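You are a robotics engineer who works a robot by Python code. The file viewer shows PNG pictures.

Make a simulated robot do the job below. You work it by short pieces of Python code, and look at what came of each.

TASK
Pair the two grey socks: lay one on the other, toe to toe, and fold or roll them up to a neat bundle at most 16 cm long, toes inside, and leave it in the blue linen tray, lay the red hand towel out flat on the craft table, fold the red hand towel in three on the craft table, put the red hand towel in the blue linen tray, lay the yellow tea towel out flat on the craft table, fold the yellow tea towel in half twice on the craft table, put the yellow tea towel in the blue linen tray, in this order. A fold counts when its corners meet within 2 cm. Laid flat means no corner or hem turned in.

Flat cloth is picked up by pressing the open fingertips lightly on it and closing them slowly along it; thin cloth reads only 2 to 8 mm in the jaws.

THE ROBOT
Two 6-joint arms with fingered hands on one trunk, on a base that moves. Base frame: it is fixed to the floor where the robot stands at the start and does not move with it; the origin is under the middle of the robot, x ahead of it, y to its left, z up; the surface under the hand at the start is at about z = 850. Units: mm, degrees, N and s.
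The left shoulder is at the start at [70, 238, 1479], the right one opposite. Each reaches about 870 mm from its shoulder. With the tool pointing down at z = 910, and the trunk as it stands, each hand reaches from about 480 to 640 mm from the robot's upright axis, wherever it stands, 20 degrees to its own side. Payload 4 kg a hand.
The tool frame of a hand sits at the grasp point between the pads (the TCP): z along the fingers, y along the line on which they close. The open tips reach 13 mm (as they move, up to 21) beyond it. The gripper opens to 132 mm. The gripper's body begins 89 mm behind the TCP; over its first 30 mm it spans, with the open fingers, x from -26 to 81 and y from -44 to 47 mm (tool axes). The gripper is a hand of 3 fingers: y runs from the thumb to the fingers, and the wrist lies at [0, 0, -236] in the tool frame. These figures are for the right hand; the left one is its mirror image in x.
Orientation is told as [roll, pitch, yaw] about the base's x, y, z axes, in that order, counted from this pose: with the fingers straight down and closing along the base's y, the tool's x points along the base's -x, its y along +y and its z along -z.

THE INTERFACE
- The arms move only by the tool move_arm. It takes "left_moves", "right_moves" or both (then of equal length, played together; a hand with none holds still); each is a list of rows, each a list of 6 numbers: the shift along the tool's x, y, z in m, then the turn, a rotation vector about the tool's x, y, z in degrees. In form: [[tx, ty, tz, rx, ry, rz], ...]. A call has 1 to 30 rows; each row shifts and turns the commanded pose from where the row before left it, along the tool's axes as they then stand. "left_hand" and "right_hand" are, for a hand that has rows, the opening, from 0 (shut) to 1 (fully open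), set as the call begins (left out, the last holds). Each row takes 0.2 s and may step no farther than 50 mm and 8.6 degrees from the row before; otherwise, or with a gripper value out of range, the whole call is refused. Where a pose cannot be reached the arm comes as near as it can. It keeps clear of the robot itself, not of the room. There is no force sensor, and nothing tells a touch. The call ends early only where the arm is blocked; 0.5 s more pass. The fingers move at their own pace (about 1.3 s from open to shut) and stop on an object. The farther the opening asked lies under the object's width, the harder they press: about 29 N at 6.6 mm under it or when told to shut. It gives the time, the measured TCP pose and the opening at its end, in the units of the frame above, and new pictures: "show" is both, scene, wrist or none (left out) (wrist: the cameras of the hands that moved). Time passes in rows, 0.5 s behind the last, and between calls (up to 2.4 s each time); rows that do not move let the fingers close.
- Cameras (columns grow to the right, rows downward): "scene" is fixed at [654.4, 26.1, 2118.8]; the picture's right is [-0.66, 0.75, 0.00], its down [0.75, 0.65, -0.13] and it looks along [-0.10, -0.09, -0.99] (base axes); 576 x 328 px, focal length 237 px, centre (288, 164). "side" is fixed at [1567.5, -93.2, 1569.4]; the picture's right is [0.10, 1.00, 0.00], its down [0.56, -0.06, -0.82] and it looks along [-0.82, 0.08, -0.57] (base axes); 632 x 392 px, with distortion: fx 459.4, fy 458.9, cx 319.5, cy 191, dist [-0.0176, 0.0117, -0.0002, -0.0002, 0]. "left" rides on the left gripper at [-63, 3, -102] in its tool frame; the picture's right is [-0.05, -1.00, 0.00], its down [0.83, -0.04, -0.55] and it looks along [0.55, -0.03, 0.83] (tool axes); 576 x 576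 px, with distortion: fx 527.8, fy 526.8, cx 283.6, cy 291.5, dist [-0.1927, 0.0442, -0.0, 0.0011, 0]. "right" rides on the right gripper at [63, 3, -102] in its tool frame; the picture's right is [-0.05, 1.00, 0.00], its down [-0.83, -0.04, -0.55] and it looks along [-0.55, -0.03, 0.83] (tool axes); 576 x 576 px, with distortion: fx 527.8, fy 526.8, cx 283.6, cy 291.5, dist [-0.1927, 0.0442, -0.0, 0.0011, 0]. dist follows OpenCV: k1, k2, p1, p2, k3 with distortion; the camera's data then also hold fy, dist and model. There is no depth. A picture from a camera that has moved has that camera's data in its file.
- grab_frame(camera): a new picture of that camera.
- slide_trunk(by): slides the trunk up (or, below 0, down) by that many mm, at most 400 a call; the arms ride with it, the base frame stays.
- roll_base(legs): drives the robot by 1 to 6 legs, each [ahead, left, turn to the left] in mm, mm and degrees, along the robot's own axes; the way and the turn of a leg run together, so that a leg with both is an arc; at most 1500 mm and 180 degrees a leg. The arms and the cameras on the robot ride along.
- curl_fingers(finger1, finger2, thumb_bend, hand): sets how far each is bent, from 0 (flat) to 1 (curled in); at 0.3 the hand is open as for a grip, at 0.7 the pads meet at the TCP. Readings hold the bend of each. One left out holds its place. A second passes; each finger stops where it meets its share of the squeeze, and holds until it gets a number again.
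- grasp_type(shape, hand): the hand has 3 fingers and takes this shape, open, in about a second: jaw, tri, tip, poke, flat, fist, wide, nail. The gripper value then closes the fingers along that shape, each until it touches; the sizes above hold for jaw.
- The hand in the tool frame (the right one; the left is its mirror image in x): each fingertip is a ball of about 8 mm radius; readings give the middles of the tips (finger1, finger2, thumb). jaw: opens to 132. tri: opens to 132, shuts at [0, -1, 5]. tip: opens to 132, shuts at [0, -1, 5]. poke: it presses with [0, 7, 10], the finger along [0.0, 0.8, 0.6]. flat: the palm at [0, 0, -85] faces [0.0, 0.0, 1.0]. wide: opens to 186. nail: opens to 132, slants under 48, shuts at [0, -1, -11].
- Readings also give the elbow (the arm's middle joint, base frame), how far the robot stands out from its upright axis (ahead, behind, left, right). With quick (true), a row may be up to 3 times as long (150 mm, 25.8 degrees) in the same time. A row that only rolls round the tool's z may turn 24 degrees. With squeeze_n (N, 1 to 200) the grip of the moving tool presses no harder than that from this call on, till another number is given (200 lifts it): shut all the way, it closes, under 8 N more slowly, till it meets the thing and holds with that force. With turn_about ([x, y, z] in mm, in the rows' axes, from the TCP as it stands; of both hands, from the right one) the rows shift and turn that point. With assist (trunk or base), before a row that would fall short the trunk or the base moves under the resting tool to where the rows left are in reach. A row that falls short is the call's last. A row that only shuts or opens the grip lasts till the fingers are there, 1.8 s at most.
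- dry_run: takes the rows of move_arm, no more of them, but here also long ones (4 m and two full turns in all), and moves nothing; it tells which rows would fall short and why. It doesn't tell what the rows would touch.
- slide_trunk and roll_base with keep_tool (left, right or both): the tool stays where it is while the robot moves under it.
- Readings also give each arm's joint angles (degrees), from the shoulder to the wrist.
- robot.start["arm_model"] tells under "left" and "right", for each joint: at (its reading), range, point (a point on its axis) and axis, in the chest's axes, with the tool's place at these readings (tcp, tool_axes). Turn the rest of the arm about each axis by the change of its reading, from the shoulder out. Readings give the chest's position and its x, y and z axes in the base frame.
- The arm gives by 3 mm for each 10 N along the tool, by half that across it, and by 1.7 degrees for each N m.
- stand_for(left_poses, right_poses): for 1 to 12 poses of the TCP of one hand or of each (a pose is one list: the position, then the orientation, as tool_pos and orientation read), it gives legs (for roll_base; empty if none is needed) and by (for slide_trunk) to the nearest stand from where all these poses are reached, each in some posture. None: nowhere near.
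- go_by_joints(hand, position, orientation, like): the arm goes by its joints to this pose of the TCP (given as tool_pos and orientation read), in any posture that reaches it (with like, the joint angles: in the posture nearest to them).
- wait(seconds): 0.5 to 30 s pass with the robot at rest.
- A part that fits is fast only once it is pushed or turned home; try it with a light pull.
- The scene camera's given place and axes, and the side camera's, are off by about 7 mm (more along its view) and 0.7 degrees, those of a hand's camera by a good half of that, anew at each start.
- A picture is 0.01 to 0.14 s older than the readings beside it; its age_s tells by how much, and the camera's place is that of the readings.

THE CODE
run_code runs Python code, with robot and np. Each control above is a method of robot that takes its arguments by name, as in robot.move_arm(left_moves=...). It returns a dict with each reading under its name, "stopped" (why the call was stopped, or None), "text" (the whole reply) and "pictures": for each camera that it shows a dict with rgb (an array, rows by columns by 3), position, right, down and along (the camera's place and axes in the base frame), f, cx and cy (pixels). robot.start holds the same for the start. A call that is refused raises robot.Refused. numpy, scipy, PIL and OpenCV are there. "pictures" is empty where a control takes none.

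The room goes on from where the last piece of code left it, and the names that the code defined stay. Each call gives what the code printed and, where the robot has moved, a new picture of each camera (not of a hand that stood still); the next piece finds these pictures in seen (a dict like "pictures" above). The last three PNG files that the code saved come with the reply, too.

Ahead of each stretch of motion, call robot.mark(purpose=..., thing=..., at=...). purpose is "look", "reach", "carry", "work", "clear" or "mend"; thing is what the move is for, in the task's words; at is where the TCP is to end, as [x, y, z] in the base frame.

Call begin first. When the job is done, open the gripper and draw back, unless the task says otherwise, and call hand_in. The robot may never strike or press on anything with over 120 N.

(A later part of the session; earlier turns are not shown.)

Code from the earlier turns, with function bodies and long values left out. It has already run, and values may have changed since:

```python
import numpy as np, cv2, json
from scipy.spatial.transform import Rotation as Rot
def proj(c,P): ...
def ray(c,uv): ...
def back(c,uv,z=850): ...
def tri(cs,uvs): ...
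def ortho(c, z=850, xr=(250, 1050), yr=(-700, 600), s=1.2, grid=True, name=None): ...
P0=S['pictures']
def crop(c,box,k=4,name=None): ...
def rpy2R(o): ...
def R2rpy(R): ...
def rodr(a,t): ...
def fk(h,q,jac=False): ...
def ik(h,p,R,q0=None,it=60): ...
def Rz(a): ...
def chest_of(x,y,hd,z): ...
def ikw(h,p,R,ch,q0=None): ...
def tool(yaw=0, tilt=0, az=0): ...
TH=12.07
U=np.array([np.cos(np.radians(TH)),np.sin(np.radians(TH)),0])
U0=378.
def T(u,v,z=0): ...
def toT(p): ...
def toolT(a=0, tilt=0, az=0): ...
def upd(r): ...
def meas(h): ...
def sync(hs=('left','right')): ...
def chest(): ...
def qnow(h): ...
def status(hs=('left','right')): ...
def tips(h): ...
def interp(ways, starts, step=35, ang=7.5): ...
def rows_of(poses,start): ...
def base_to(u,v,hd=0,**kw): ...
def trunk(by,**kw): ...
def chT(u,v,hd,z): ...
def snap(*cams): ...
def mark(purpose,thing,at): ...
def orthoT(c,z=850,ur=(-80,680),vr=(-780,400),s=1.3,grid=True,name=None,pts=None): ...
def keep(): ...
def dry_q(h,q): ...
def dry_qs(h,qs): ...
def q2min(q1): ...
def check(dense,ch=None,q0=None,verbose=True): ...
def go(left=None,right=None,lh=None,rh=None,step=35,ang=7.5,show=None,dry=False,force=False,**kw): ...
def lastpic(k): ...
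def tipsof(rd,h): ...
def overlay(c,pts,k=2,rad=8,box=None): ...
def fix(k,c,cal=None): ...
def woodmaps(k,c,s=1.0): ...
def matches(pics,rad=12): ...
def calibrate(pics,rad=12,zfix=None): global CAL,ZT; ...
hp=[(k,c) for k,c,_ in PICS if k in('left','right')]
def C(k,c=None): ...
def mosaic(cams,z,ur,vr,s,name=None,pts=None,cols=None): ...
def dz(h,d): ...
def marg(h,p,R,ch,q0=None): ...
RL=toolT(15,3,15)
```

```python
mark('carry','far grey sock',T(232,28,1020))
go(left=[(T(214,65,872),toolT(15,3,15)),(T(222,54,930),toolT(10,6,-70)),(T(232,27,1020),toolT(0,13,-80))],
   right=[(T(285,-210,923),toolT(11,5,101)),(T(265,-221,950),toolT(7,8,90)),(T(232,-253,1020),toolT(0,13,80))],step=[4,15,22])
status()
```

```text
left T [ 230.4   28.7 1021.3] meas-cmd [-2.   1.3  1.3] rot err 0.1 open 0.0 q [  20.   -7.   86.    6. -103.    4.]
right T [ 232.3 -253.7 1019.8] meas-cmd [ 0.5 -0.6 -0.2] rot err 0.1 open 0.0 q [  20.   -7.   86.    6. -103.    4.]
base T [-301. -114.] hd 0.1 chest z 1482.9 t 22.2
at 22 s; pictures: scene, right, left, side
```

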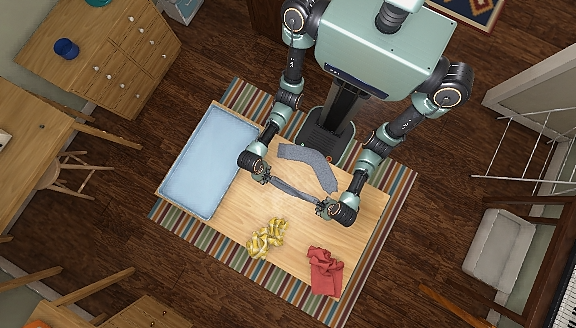

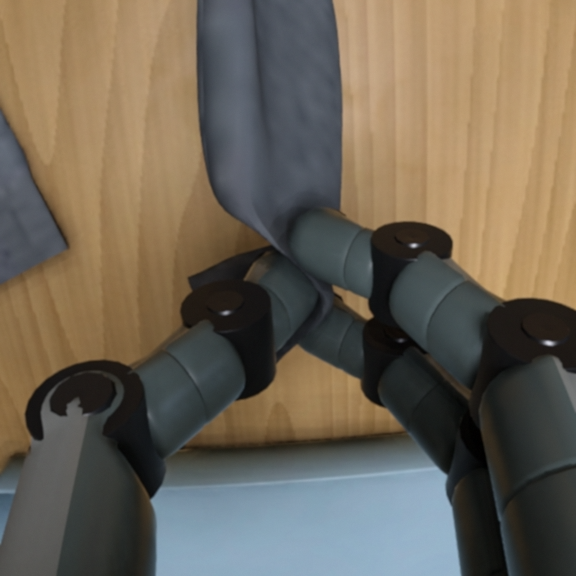

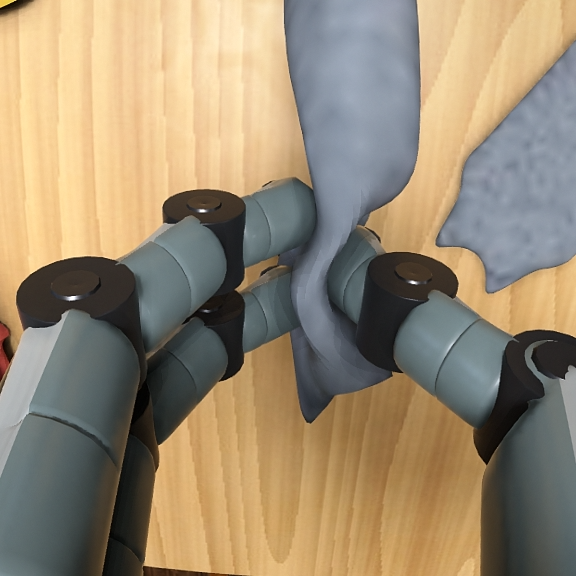

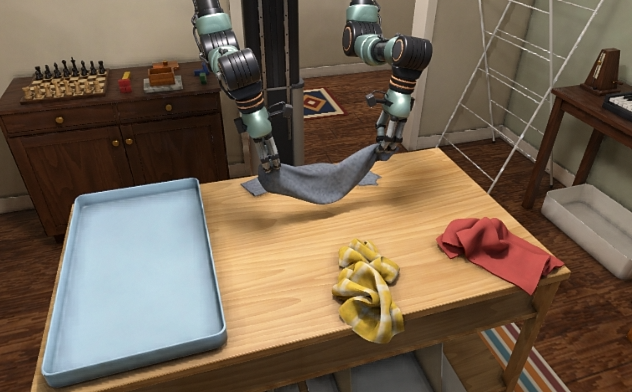

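```python
keep()
cs,cc=C('side'),C('scene')
print(toT(tri([cs,cc],[(324,204),(296,193)])[0]))
mark('carry','far grey sock',T(92,35,880))
base_to(-468,-62,-5); status()
```

```text
[ 223.60630584 -105.86369492  870.56163921]
left T [  70.8   35.2 1022.6] meas-cmd [0. 0. 0.] rot err 0.0 open 0.0 q [  22.   -6.   83.    7. -102.    4.]
right T [  44.3 -248.  1022. ] meas-cmd [0. 0. 0.] rot err 0.0 open 0.0 q [  22.   -6.   82.    7. -102.    4.]
base T [-468.  -59.] hd -5.3 chest z 1481.8 t 24.3
at 24 s; pictures: scene, right, left, side
```

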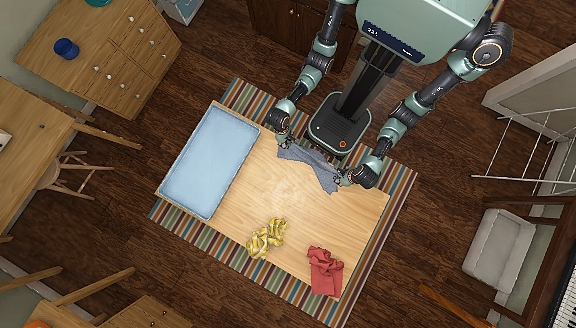

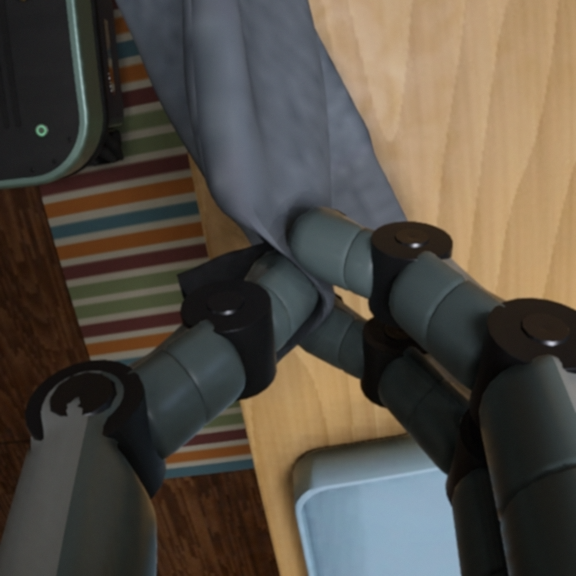

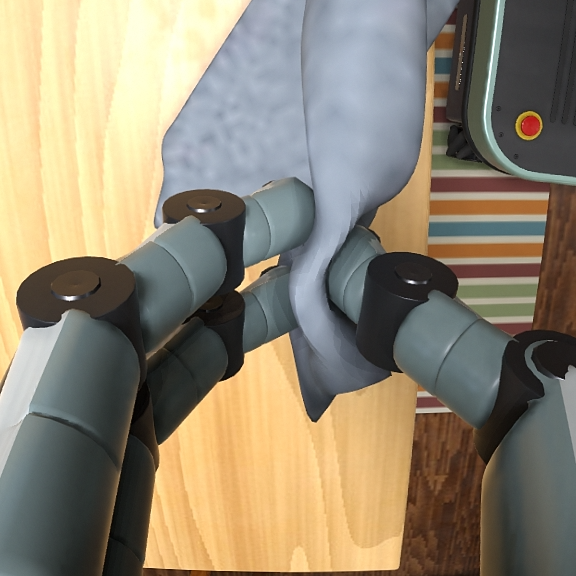

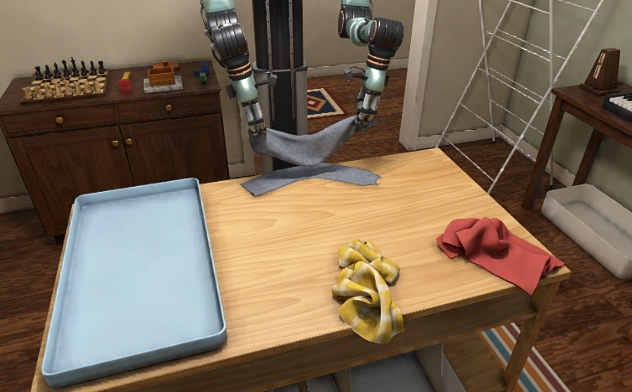

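```python
keep()
def backu(c,uv,u):
    d=ray(c,uv); t=(u+U0-c['position']@U)/(d@U); return c['position']+d*t[:,None]
print(toT(backu(C('side'),(310,165),57)))
def lean(R,ang,az): 
    ax=np.array([np.sin(np.radians(TH+az)),-np.cos(np.radians(TH+az)),0]); return Rot.from_rotvec(ax*np.radians(ang)).as_matrix()@R
def pair(u,z,tl=13,b=0,v=-107,hw=141):
    return ((T(u+12,v+hw,z),lean(toolT(-5,tl,-95),b,175)),(T(u-12,v-hw,z),lean(toolT(-5,tl,85),b,175)))
W=[pair(-30,1000),pair(-36,962),pair(-5,945,13,5),pair(40,912,12,14),pair(72,890,11,20)]
go(left=[w[0] for w in W],right=[w[1] for w in W],step=[30,20,15,15,15])
status()
```

```text
[[  57.         -109.21663652  893.81263022]]
left 16 rows; bad [(2, 'body0.4'), (3, 'body1.5'), (4, 'body1.1'), (5, 'body0.8'), (14, 11), (15, 30)] qmin [   4.  -11.   27.    2. -106.    2.] qmax [ 42.  -4. 100.   9. -86.   5.]
right 16 rows; bad [(14, 14), (15, 32)] qmin [   4.   -6.   27.    7. -107.    2.] qmax [ 42.  -4. 100.  10. -85.   4.]
left hand would fall short: row 15, 16 (row 15: the arm is stretched; short by 4.0 mm and 1.0 degrees; the last pose is in reach with the trunk moved by -100.0 mm; with assist the robot looks for a place from which the rows are in reach)
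right hand would fall short: row 15, 16 (row 15: the arm is stretched; short by 7.0 mm and 1.0 degrees; the last pose is in reach with the trunk moved by -100.0 mm; with assist the robot looks for a place from which the rows are in reach)
left fingertips at the last pose, as now bent (base frame): [[449.0, 116.0, 885.0], [445.0, 140.0, 881.0], [433.0, 126.0, 888.0]]
right fingertips at the last pose, as now bent (base frame): [[486.0, -137.0, 882.0], [487.0, -160.0, 878.0], [478.0, -150.0, 885.0]]
Traceback (most recent call last):
  File "code26", line 11, in <module>
    go(left=[w[0] for w in W],right=[w[1] for w in W],step=[30,20,15,15,15])
    ~~^^^^^^^^^^^^^^^^^^^^^^^^^^^^^^^^^^^^^^^^^^^^^^^^^^^^^^^^^^^^^^^^^^^^^^
  File "code11", line 24, in go
    raise RuntimeError('dry run falls short; nothing moved')
RuntimeError: dry run falls short; nothing moved
at 26 s; pictures: scene, side
```

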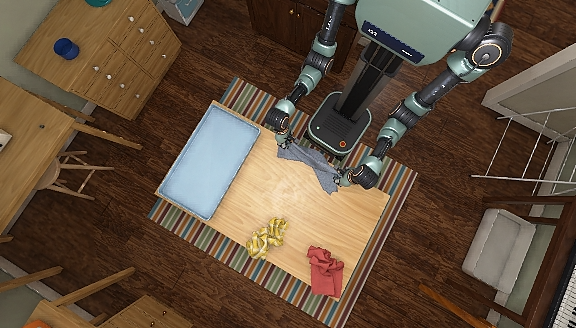

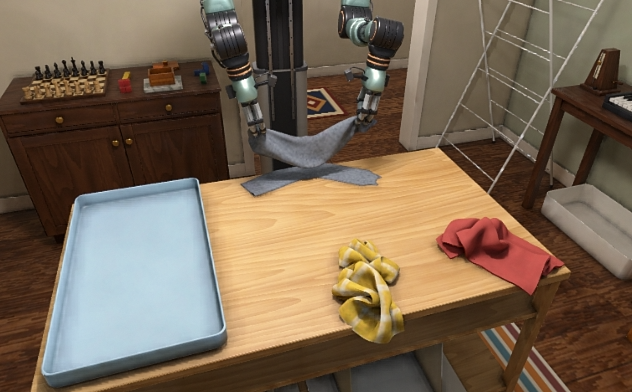

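```python
W=[pair(-30,1000,15,0,-102),pair(-36,962,15,0,-102),pair(-5,945,14,0,-104),pair(40,912,12,3,-106),pair(70,890,10,5,-108)]
go(left=[w[0] for w in W],right=[w[1] for w in W],step=[30,20,15,15,15])
status()
```

```text
left T [ 84.6  30.5 887.4] meas-cmd [ 3.1 -1.9 -2.6] rot err 0.4 open 0.0 q [ 36.  -6.  36.   6. -77.   3.]
right T [  62.7 -248.7  888.4] meas-cmd [ 4.6  1.3 -1.6] rot err 0.4 open 0.0 q [ 37.  -5.  34.   6. -76.   2.]
base T [-468.  -59.] hd -5.3 chest z 1481.4 t 30.3
at 30 s; pictures: scene, right, left, side
```

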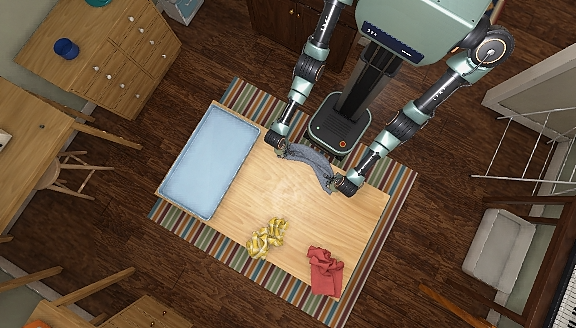

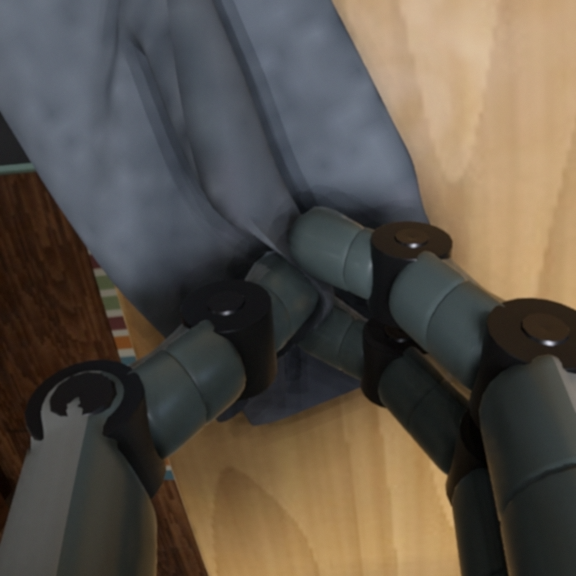

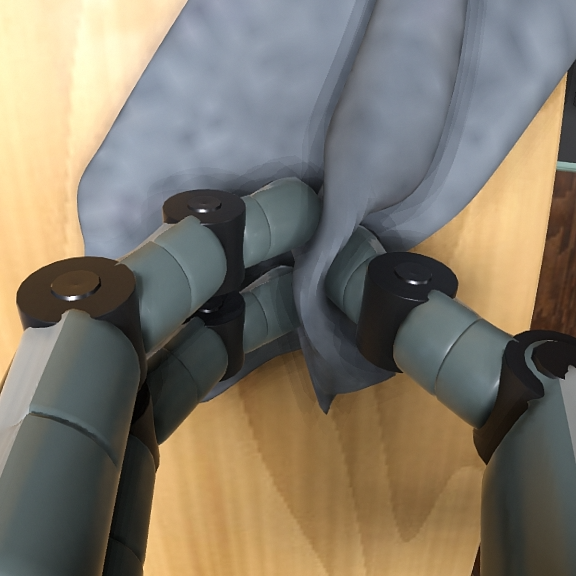

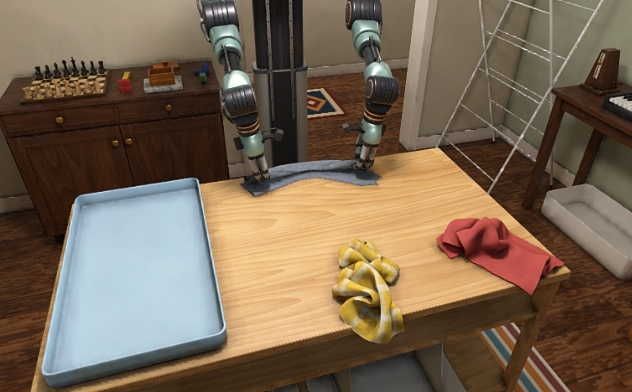

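```python
keep()
mosaic([C('scene'),C('side'),C('left'),C('right')],858,(-70,190),(-340,130),2,'a.png',cols=2)
crop(seen['side'],(230,130,400,210),9,'b.png');
```

```text
at 30 s; pictures: a.png, b.png
```

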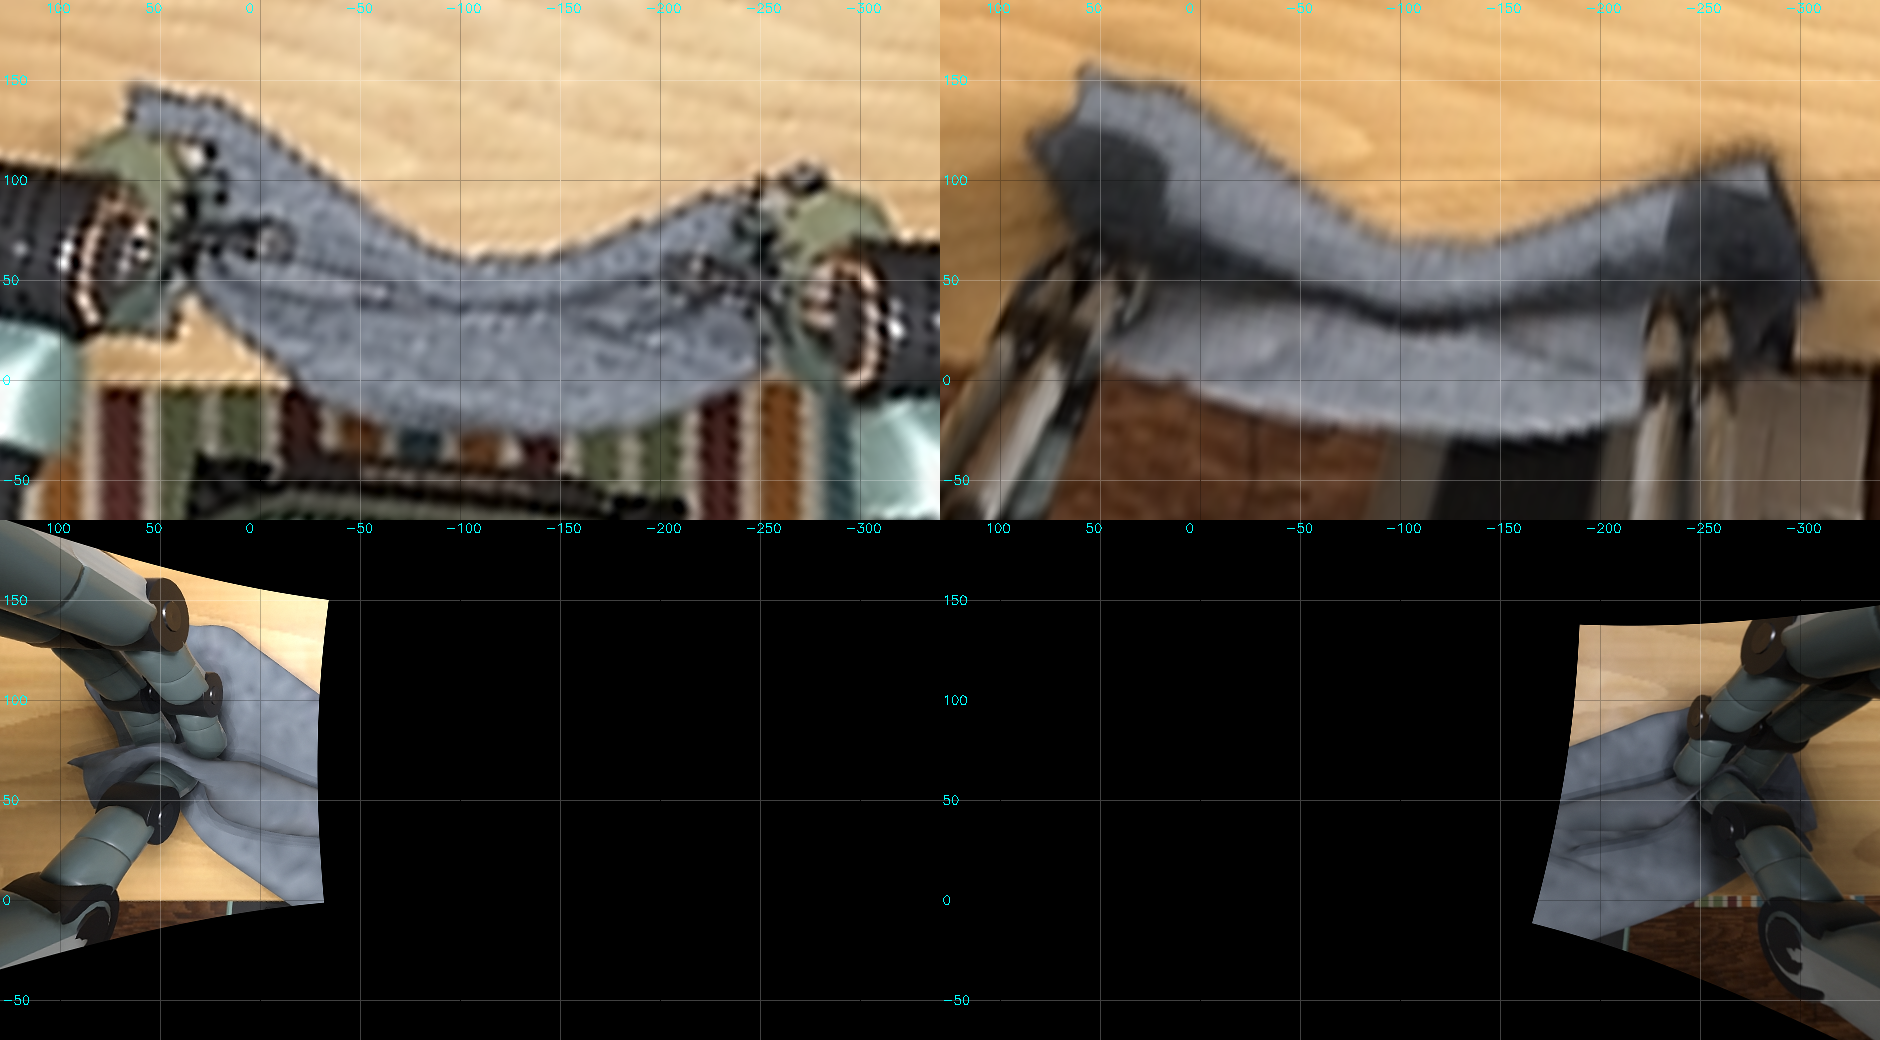

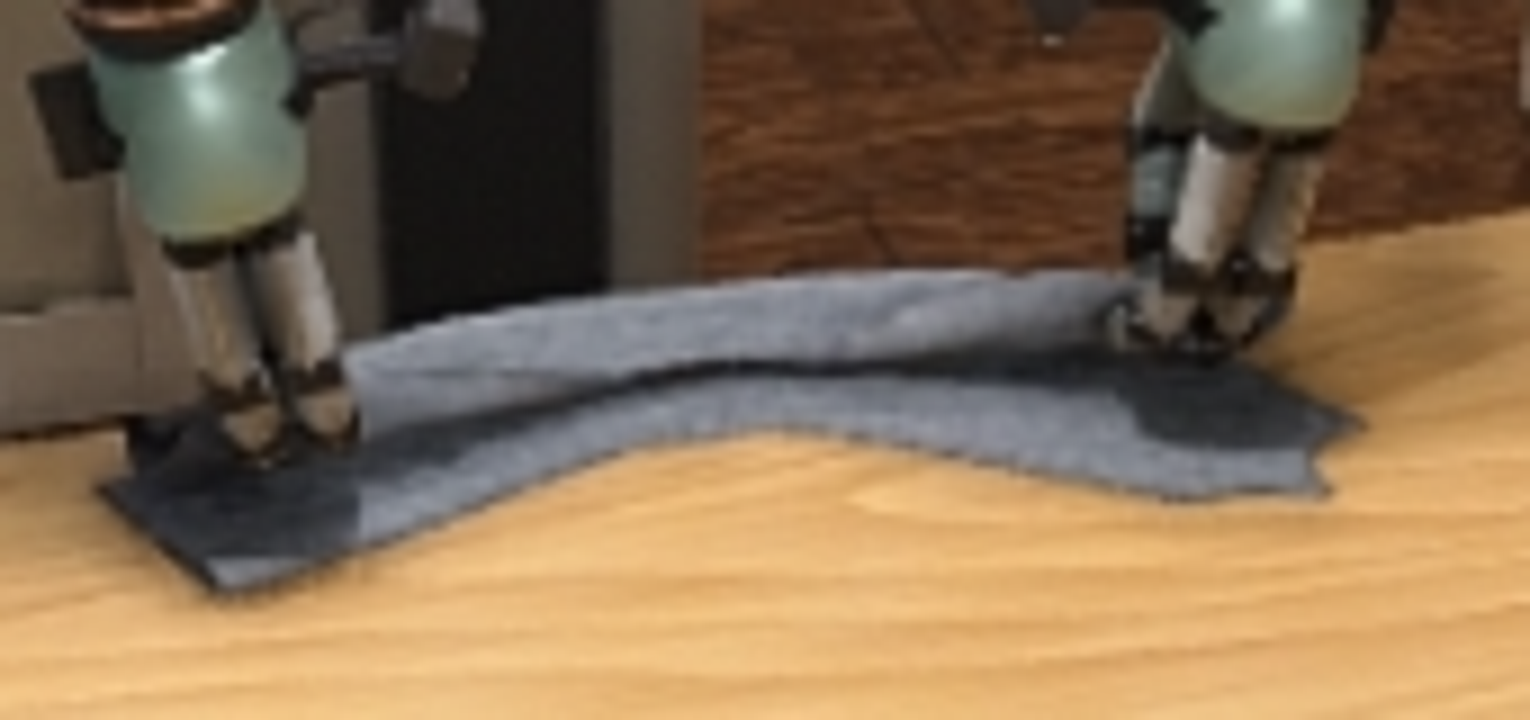

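```python
W=[pair(94,882,9,-3,-109)]
go(left=[w[0] for w in W],right=[w[1] for w in W],step=10,show='both')
status()
mark('clear','far grey sock',T(120,34,930))
W=[pair(97,884,9,-3,-109),pair(106,892,9,-6,-109),pair(112,935,9,-6,-109)]
go(left=[w[0] for w in W],right=[w[1] for w in W],step=[3,6,20],lh=0.3,rh=0.3)
status()
```

```text
left T [108.4  30.4 880. ] meas-cmd [ 2.7 -1.1 -2. ] rot err 0.4 open 0.0 q [ 34.  -6.  39.   4. -69.   2.]
right T [  85.2 -249.3  879.3] meas-cmd [ 3.   1.4 -2.7] rot err 0.3 open 0.0 q [ 35.  -6.  36.   4. -68.   2.]
base T [-468.  -59.] hd -5.3 chest z 1481.4 t 31.4
left T [125.8  30.8 935.1] meas-cmd [ 2.  -0.8  0.1] rot err 0.3 open 40.3 q [ 30.  -6.  54.   3. -78.   2.]
right T [ 100.5 -249.5  932.4] meas-cmd [ 0.4  0.6 -2.6] rot err 0.1 open 41.4 q [ 31.  -7.  52.   3. -78.   2.]
base T [-468.  -59.] hd -5.3 chest z 1481.4 t 33.6
at 34 s; pictures: scene, right, left, side
```

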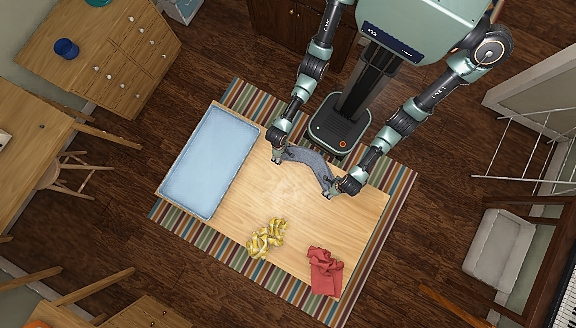

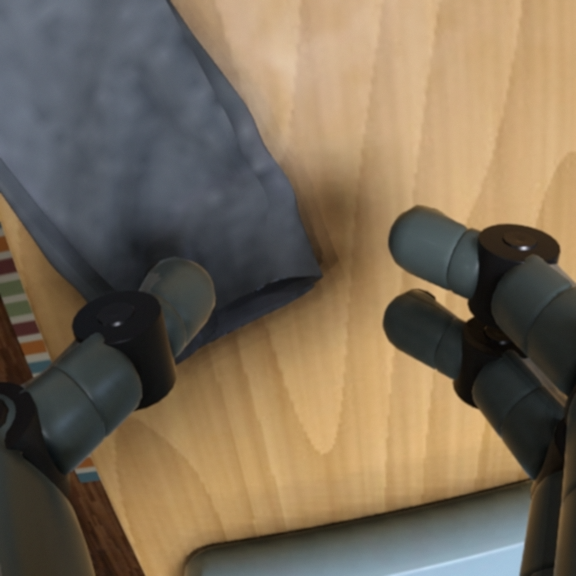

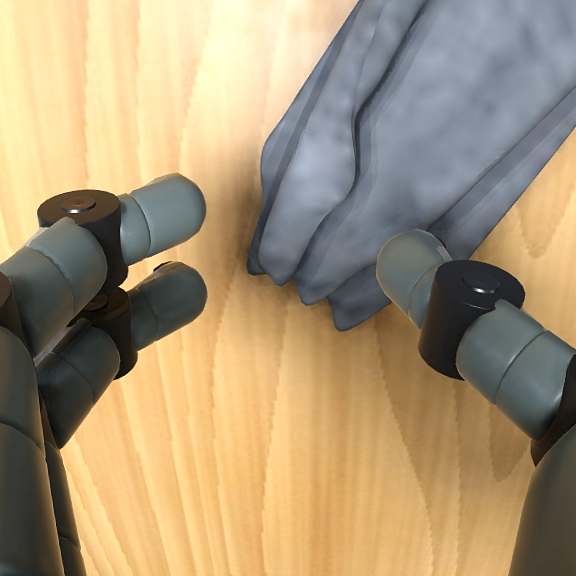

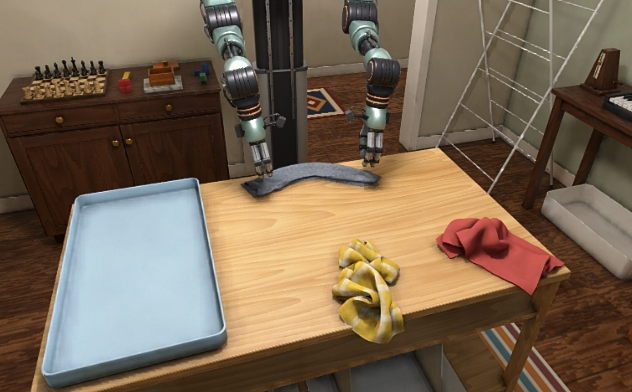

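```python
keep()
p=snap('left','side','scene','right')
mosaic([C('scene',p['scene']),C('side',p['side']),C('left',p['left']),C('right',p['right'])],858,(-70,190),(-340,130),2,'a.png',cols=2)
crop(p['side'],(230,130,400,210),9,'b.png'); crop(p['left'],(200,0,576,360),3,'c.png');
```

```text
at 34 s; pictures: a.png, b.png, c.png
```

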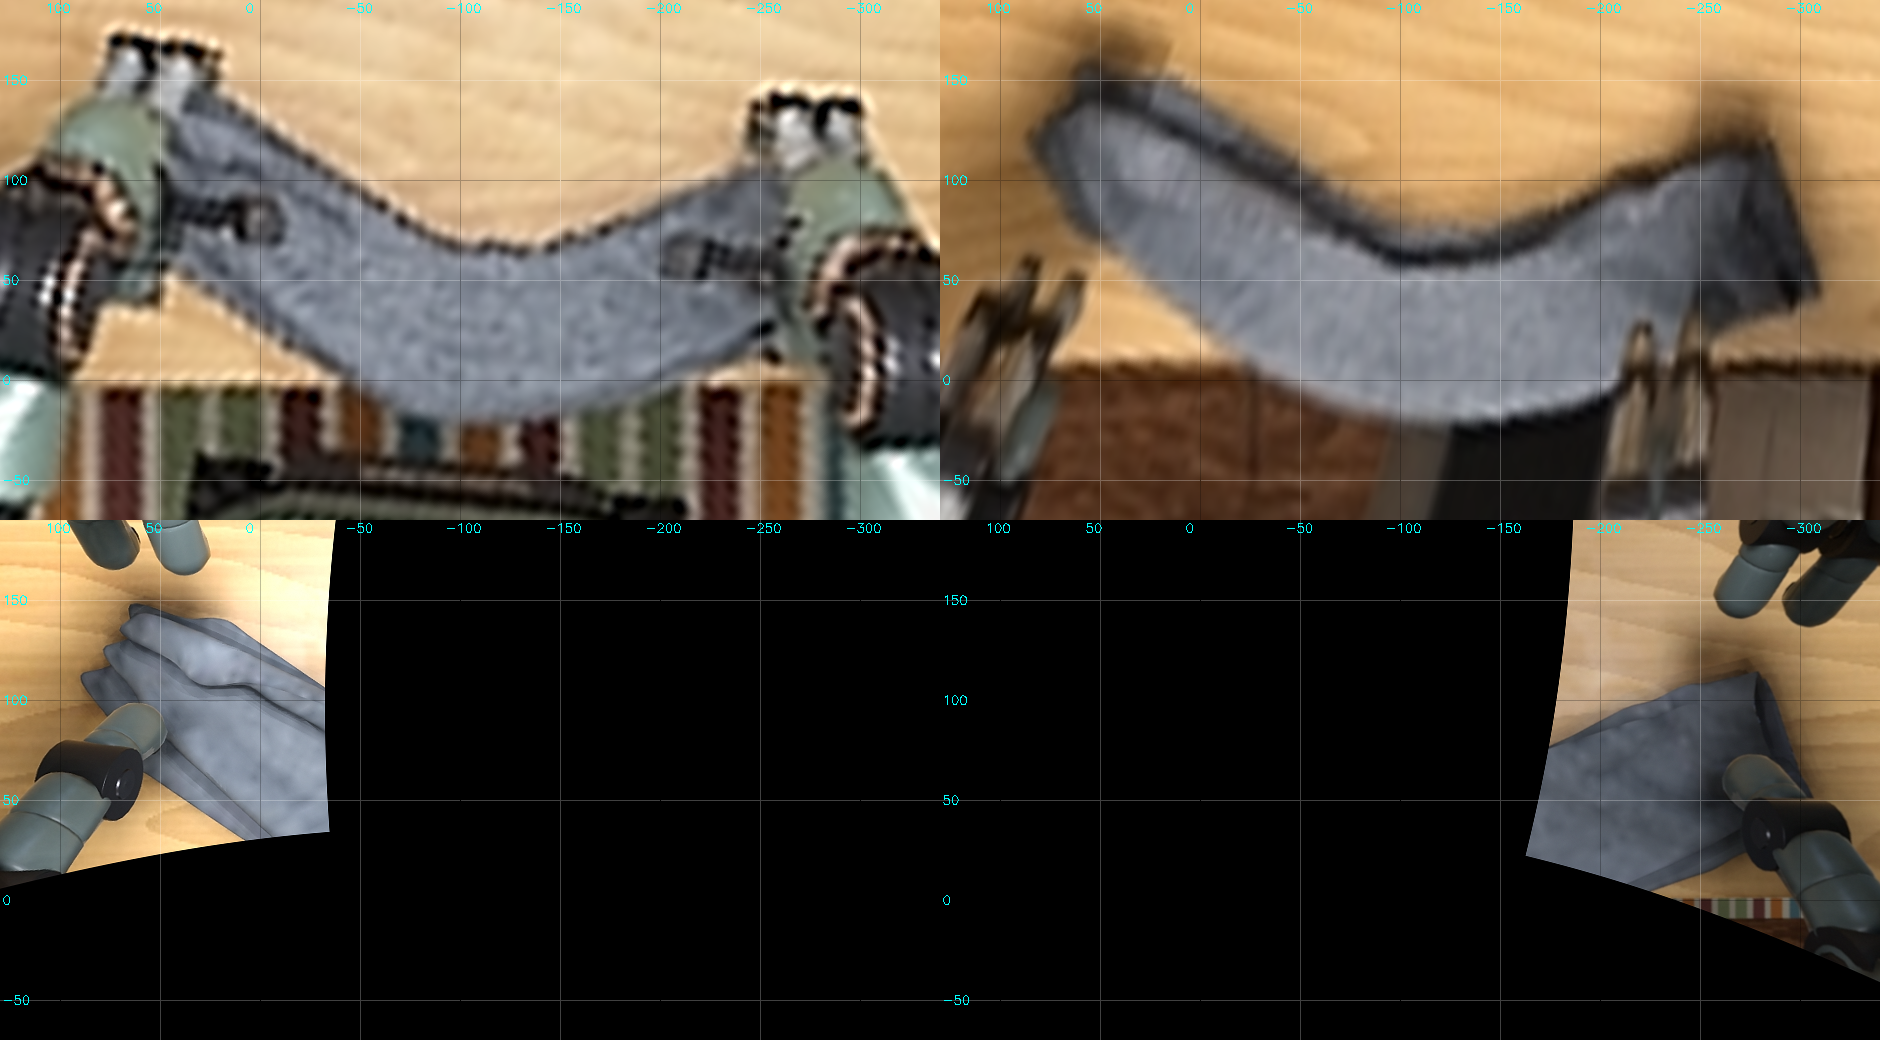

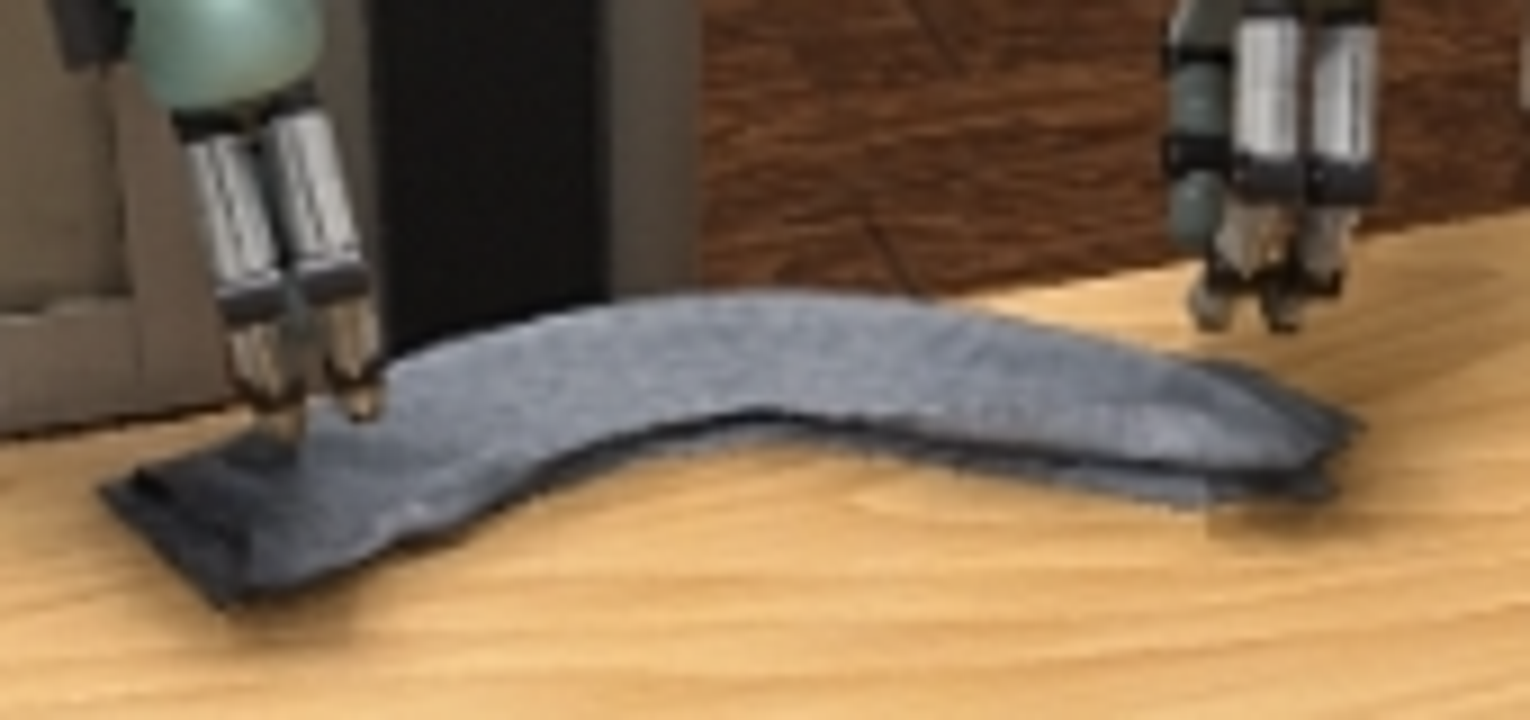

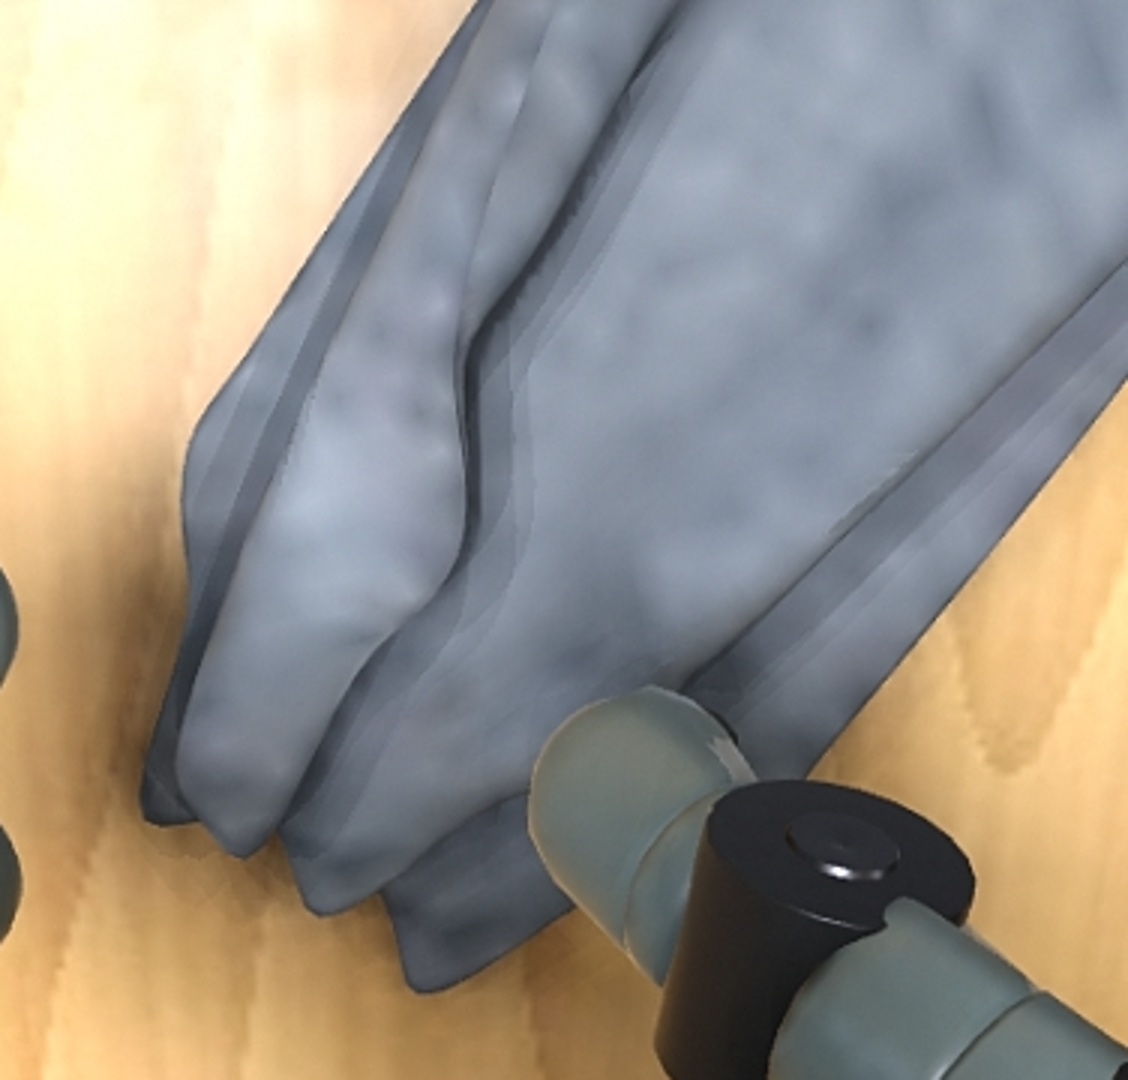

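```python
cs=C('side',P0['side']); cr=C('right',P0['right']); cr2=C('right',[c for k,c in hp if k=='right'][1])
print('rim far-left',toT(tri([cs,cr,cr2],[(223.5,333),(315,517),(103,399)])[0]))
for z in (880,890,900):
    print(z,toT(back(cs,[(199,181),(75,197),(43,374),(225,333)],z)).round(0).tolist())
ch=chT(-330,-455,0,1482)
for nm,p,R in [('toe',T(98,36,864),toolT(-125)),('apex',T(65,-30,990),toolT(-107)),('end',T(22,-115,890),toolT(-90,30,90)),('cuff',T(64,-275,864),toolT(-69)),('cuffapex',T(45,-200,980),toolT(-80,10,-90)),('cuffend',T(25,-80,905),toolT(-90,25,-90)),('pick',T(25,-115,864),toolT(0))]:
    print(nm,marg('left',p,R,ch))
```

```text
rim far-left [ 569.46417513 -421.93022232  883.79458336]
880 [[30.0, -421.0, 880.0], [16.0, -739.0, 880.0], [564.0, -725.0, 880.0], [567.0, -419.0, 880.0]]
890 [[46.0, -420.0, 890.0], [32.0, -734.0, 890.0], [573.0, -720.0, 890.0], [575.0, -419.0, 890.0]]
900 [[62.0, -420.0, 900.0], [49.0, -730.0, 900.0], [581.0, -716.0, 900.0], [584.0, -419.0, 900.0]]
toe {'e': 0.0, 'body': 39.5, 'q': [9.0, 30.0, 61.0, 31.0, -74.0, -140.0]}
apex {'e': 0.0, 'body': 48.9, 'q': [-5.0, 40.0, 101.0, 40.0, -93.0, -100.0]}
end {'e': 0.0, 'body': 5.9, 'q': [-11.0, -3.0, 94.0, -33.0, -84.0, -87.0]}
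cuff {'e': 0.0, 'body': -0.3, 'q': [-3.0, -9.0, 87.0, -9.0, -84.0, -69.0]}
cuffapex {'e': 0.0, 'body': 23.1, 'q': [-7.0, 14.0, 111.0, 25.0, -102.0, -73.0]}
cuffend {'e': 0.1, 'body': 46.4, 'q': [-10.0, 37.0, 83.0, 64.0, -78.0, -100.0]}
pick {'e': 0.0, 'body': 26.3, 'q': [-10.0, 17.0, 92.0, 17.0, -82.0, 1.0]}
at 34 s; pictures: none, as the robot has not moved
```

```python
orthoT(C('scene',P0['scene']),0,(-1500,1700),(-1900,1500),0.4,name='a.png',grid=False)
cc=C('scene',P0['scene'])
for nm,uv,z in [('sideboard foot',(340,72),0),('sideboard foot2',(252,32),0),('dresser',(133,119),0),('dresser2',(182,44),700),('bin',(465,268),120),('rack',(472,176),0),('desk leg',(420,286),0),('stool',(113,168),0),('deskleg R',(142,147),0),('far leg',(133,269),0),('far drawers',(147,295),600)]:
    print(nm,toT(back(cc,uv,z)).round(0))
```

```text
sideboard foot [[-1006.  -272.     0.]]
sideboard foot2 [[ -959. -1219.     0.]]
dresser [[  346. -1736.     0.]]
dresser2 [[ -258. -1209.   700.]]
bin [[  64. 1381.  120.]]
rack [[-699. 1214.    0.]]
desk leg [[ 369. 1201.    0.]]
stool [[  814. -1632.     0.]]
deskleg R [[  525. -1512.     0.]]
far leg [[1442. -980.    0.]]
far drawers [[1191. -575.  600.]]
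at 34 s; pictures: a.png
```

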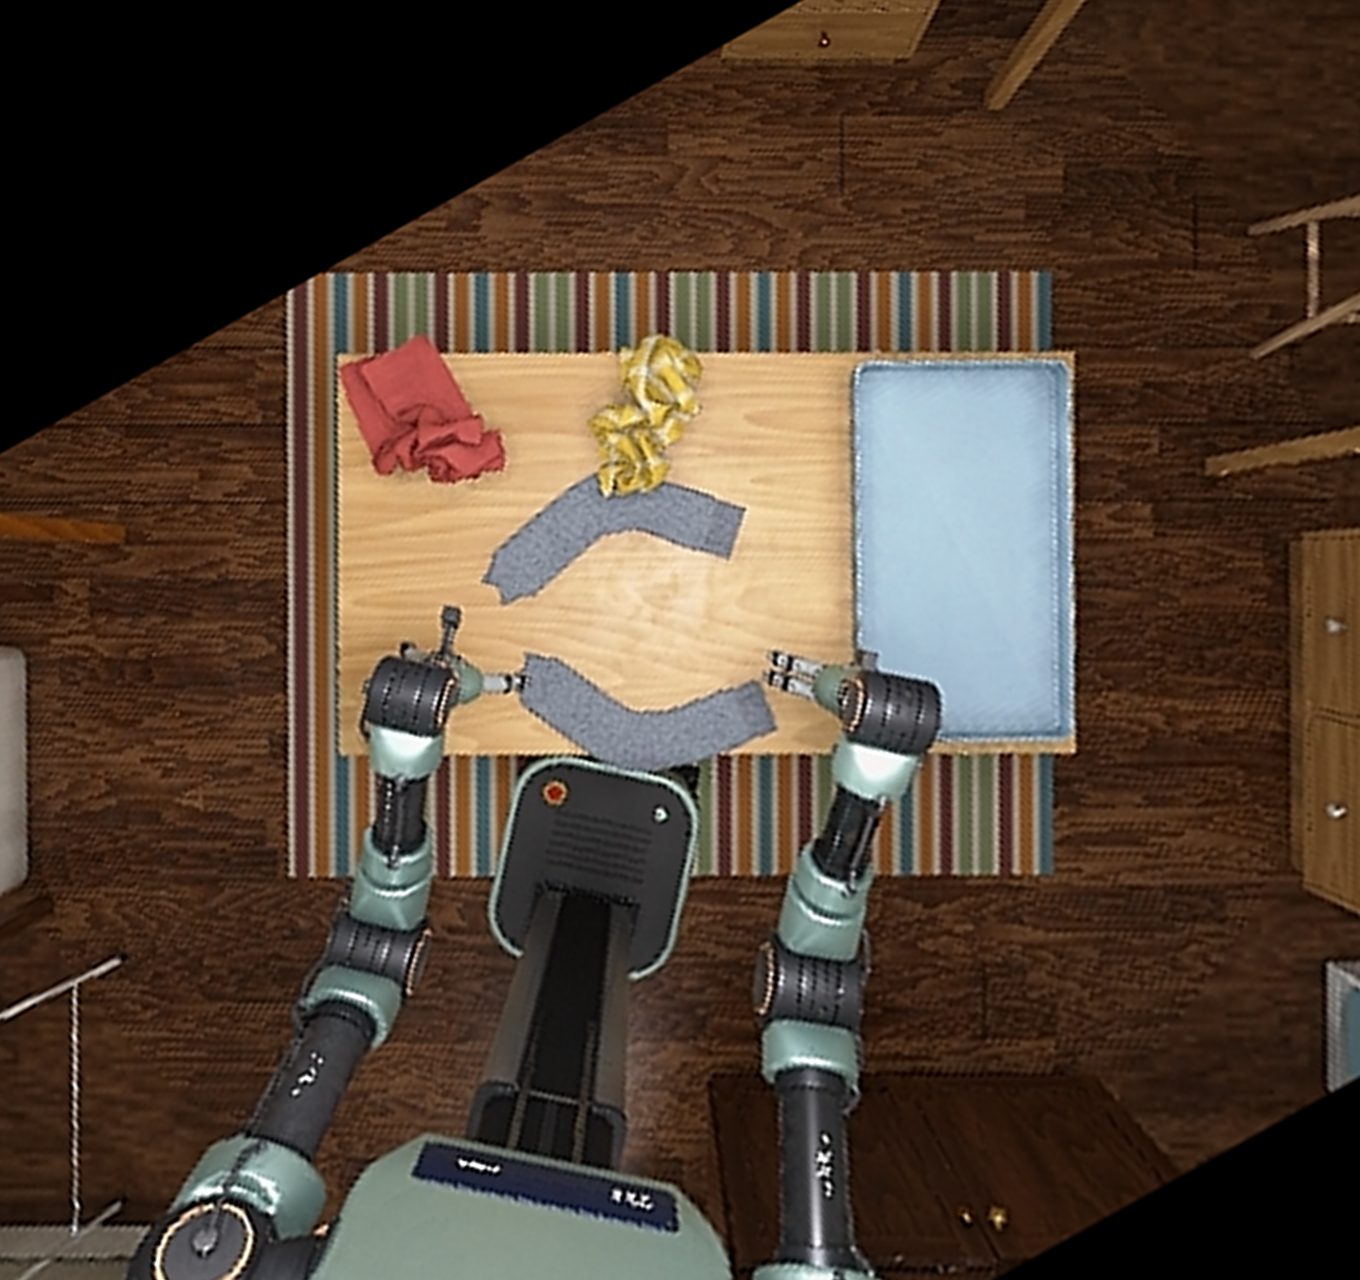

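```python
mark('reach','toes of the two grey socks',T(98,36,905))
base_to(-340,-465,0); status()
p=snap('scene','side'); mosaic([C('scene',p['scene']),C('side',p['side'])],858,(-70,190),(-340,130),2,'a.png');
```

```text
left T [ 244.8 -306.4  933.2] meas-cmd [0. 0. 0.] rot err 0.0 open 40.3 q [ 29.  -6.  57.   3. -79.   2.]
right T [ 252.4 -588.5  932.4] meas-cmd [0. 0. 0.] rot err 0.0 open 41.4 q [ 30.  -7.  55.   3. -78.   2.]
base T [-336. -459.] hd 0.7 chest z 1481.9 t 36.7
at 37 s; pictures: scene, right, left, side, a.png
```

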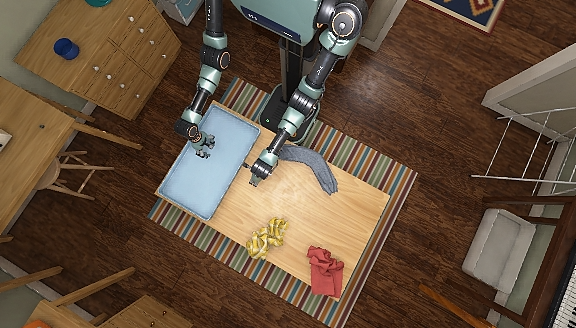

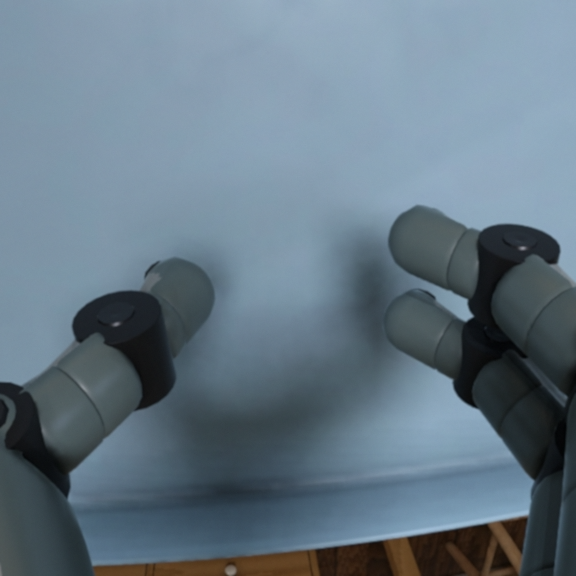

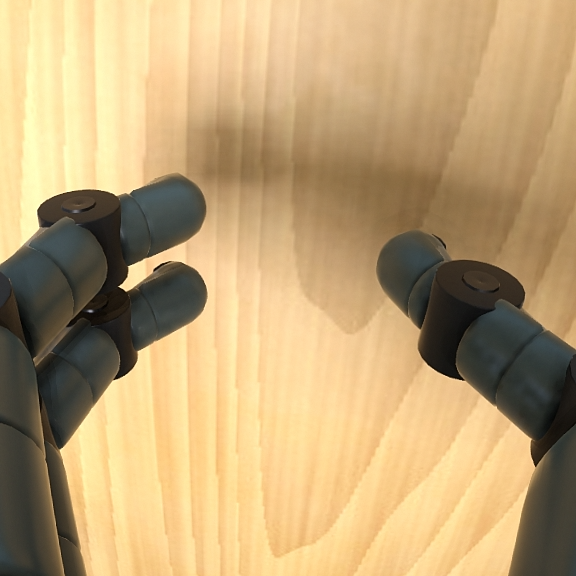

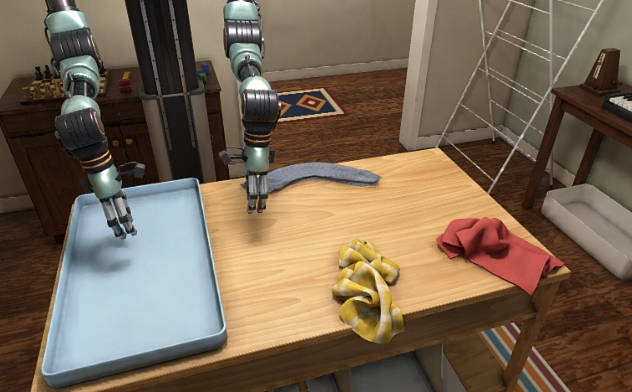

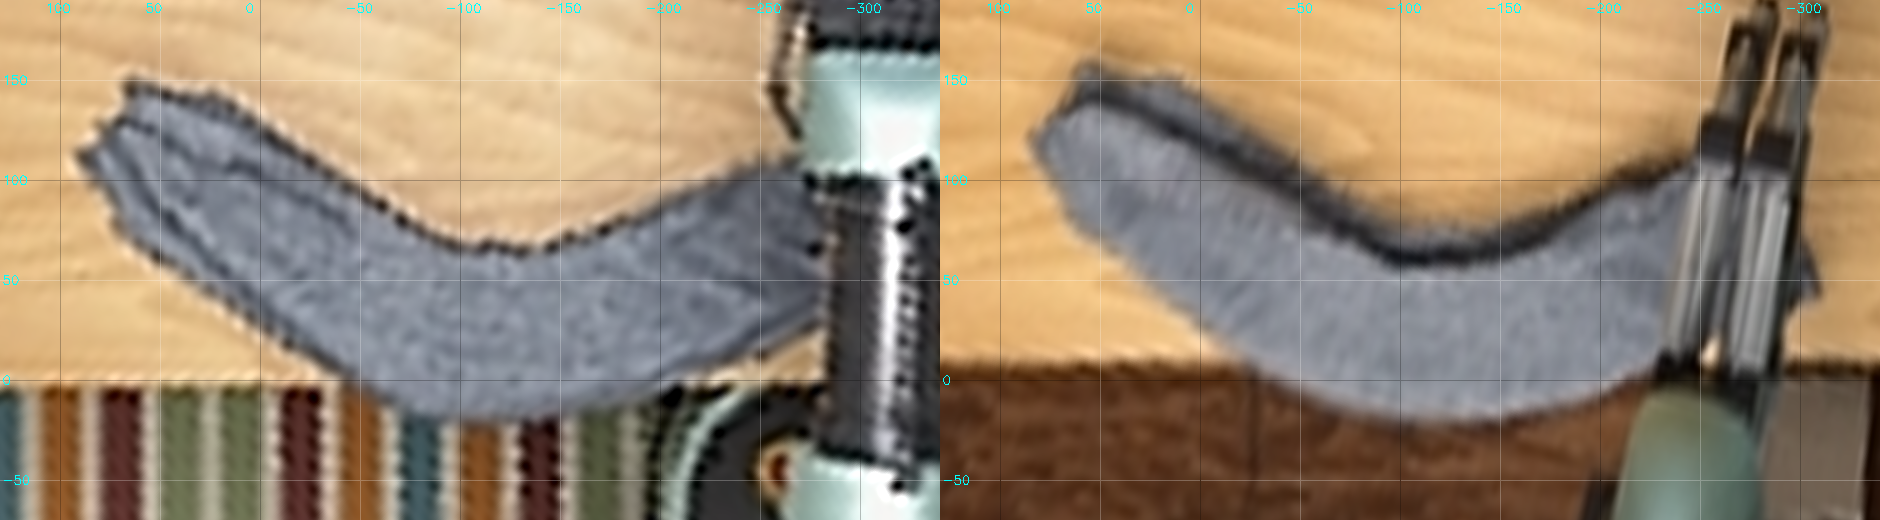

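```python
keep()
RL=toolT(-125,4,-125)
go(left=[(T(170,-110,950),toolT(-70)),(T(102,32,905),RL)],lh=0.71,step=45,ang=8.5)
status(['left']); print(toT(tips('left')).round(1))
```

```text
left T [102.2  32.5 905.2] meas-cmd [0.1 0.5 0.2] rot err 0.2 open 91.8 q [  14.   31.   61.   33.  -82. -141.]
base T [-336. -459.] hd 0.7 chest z 1481.3 t 40.6
[[ 61.3  -5.4 903.1]
 [ 80.7 -19.6 904.1]
 [134.2  77.9 897.7]]
at 41 s; pictures: scene, left, side
```

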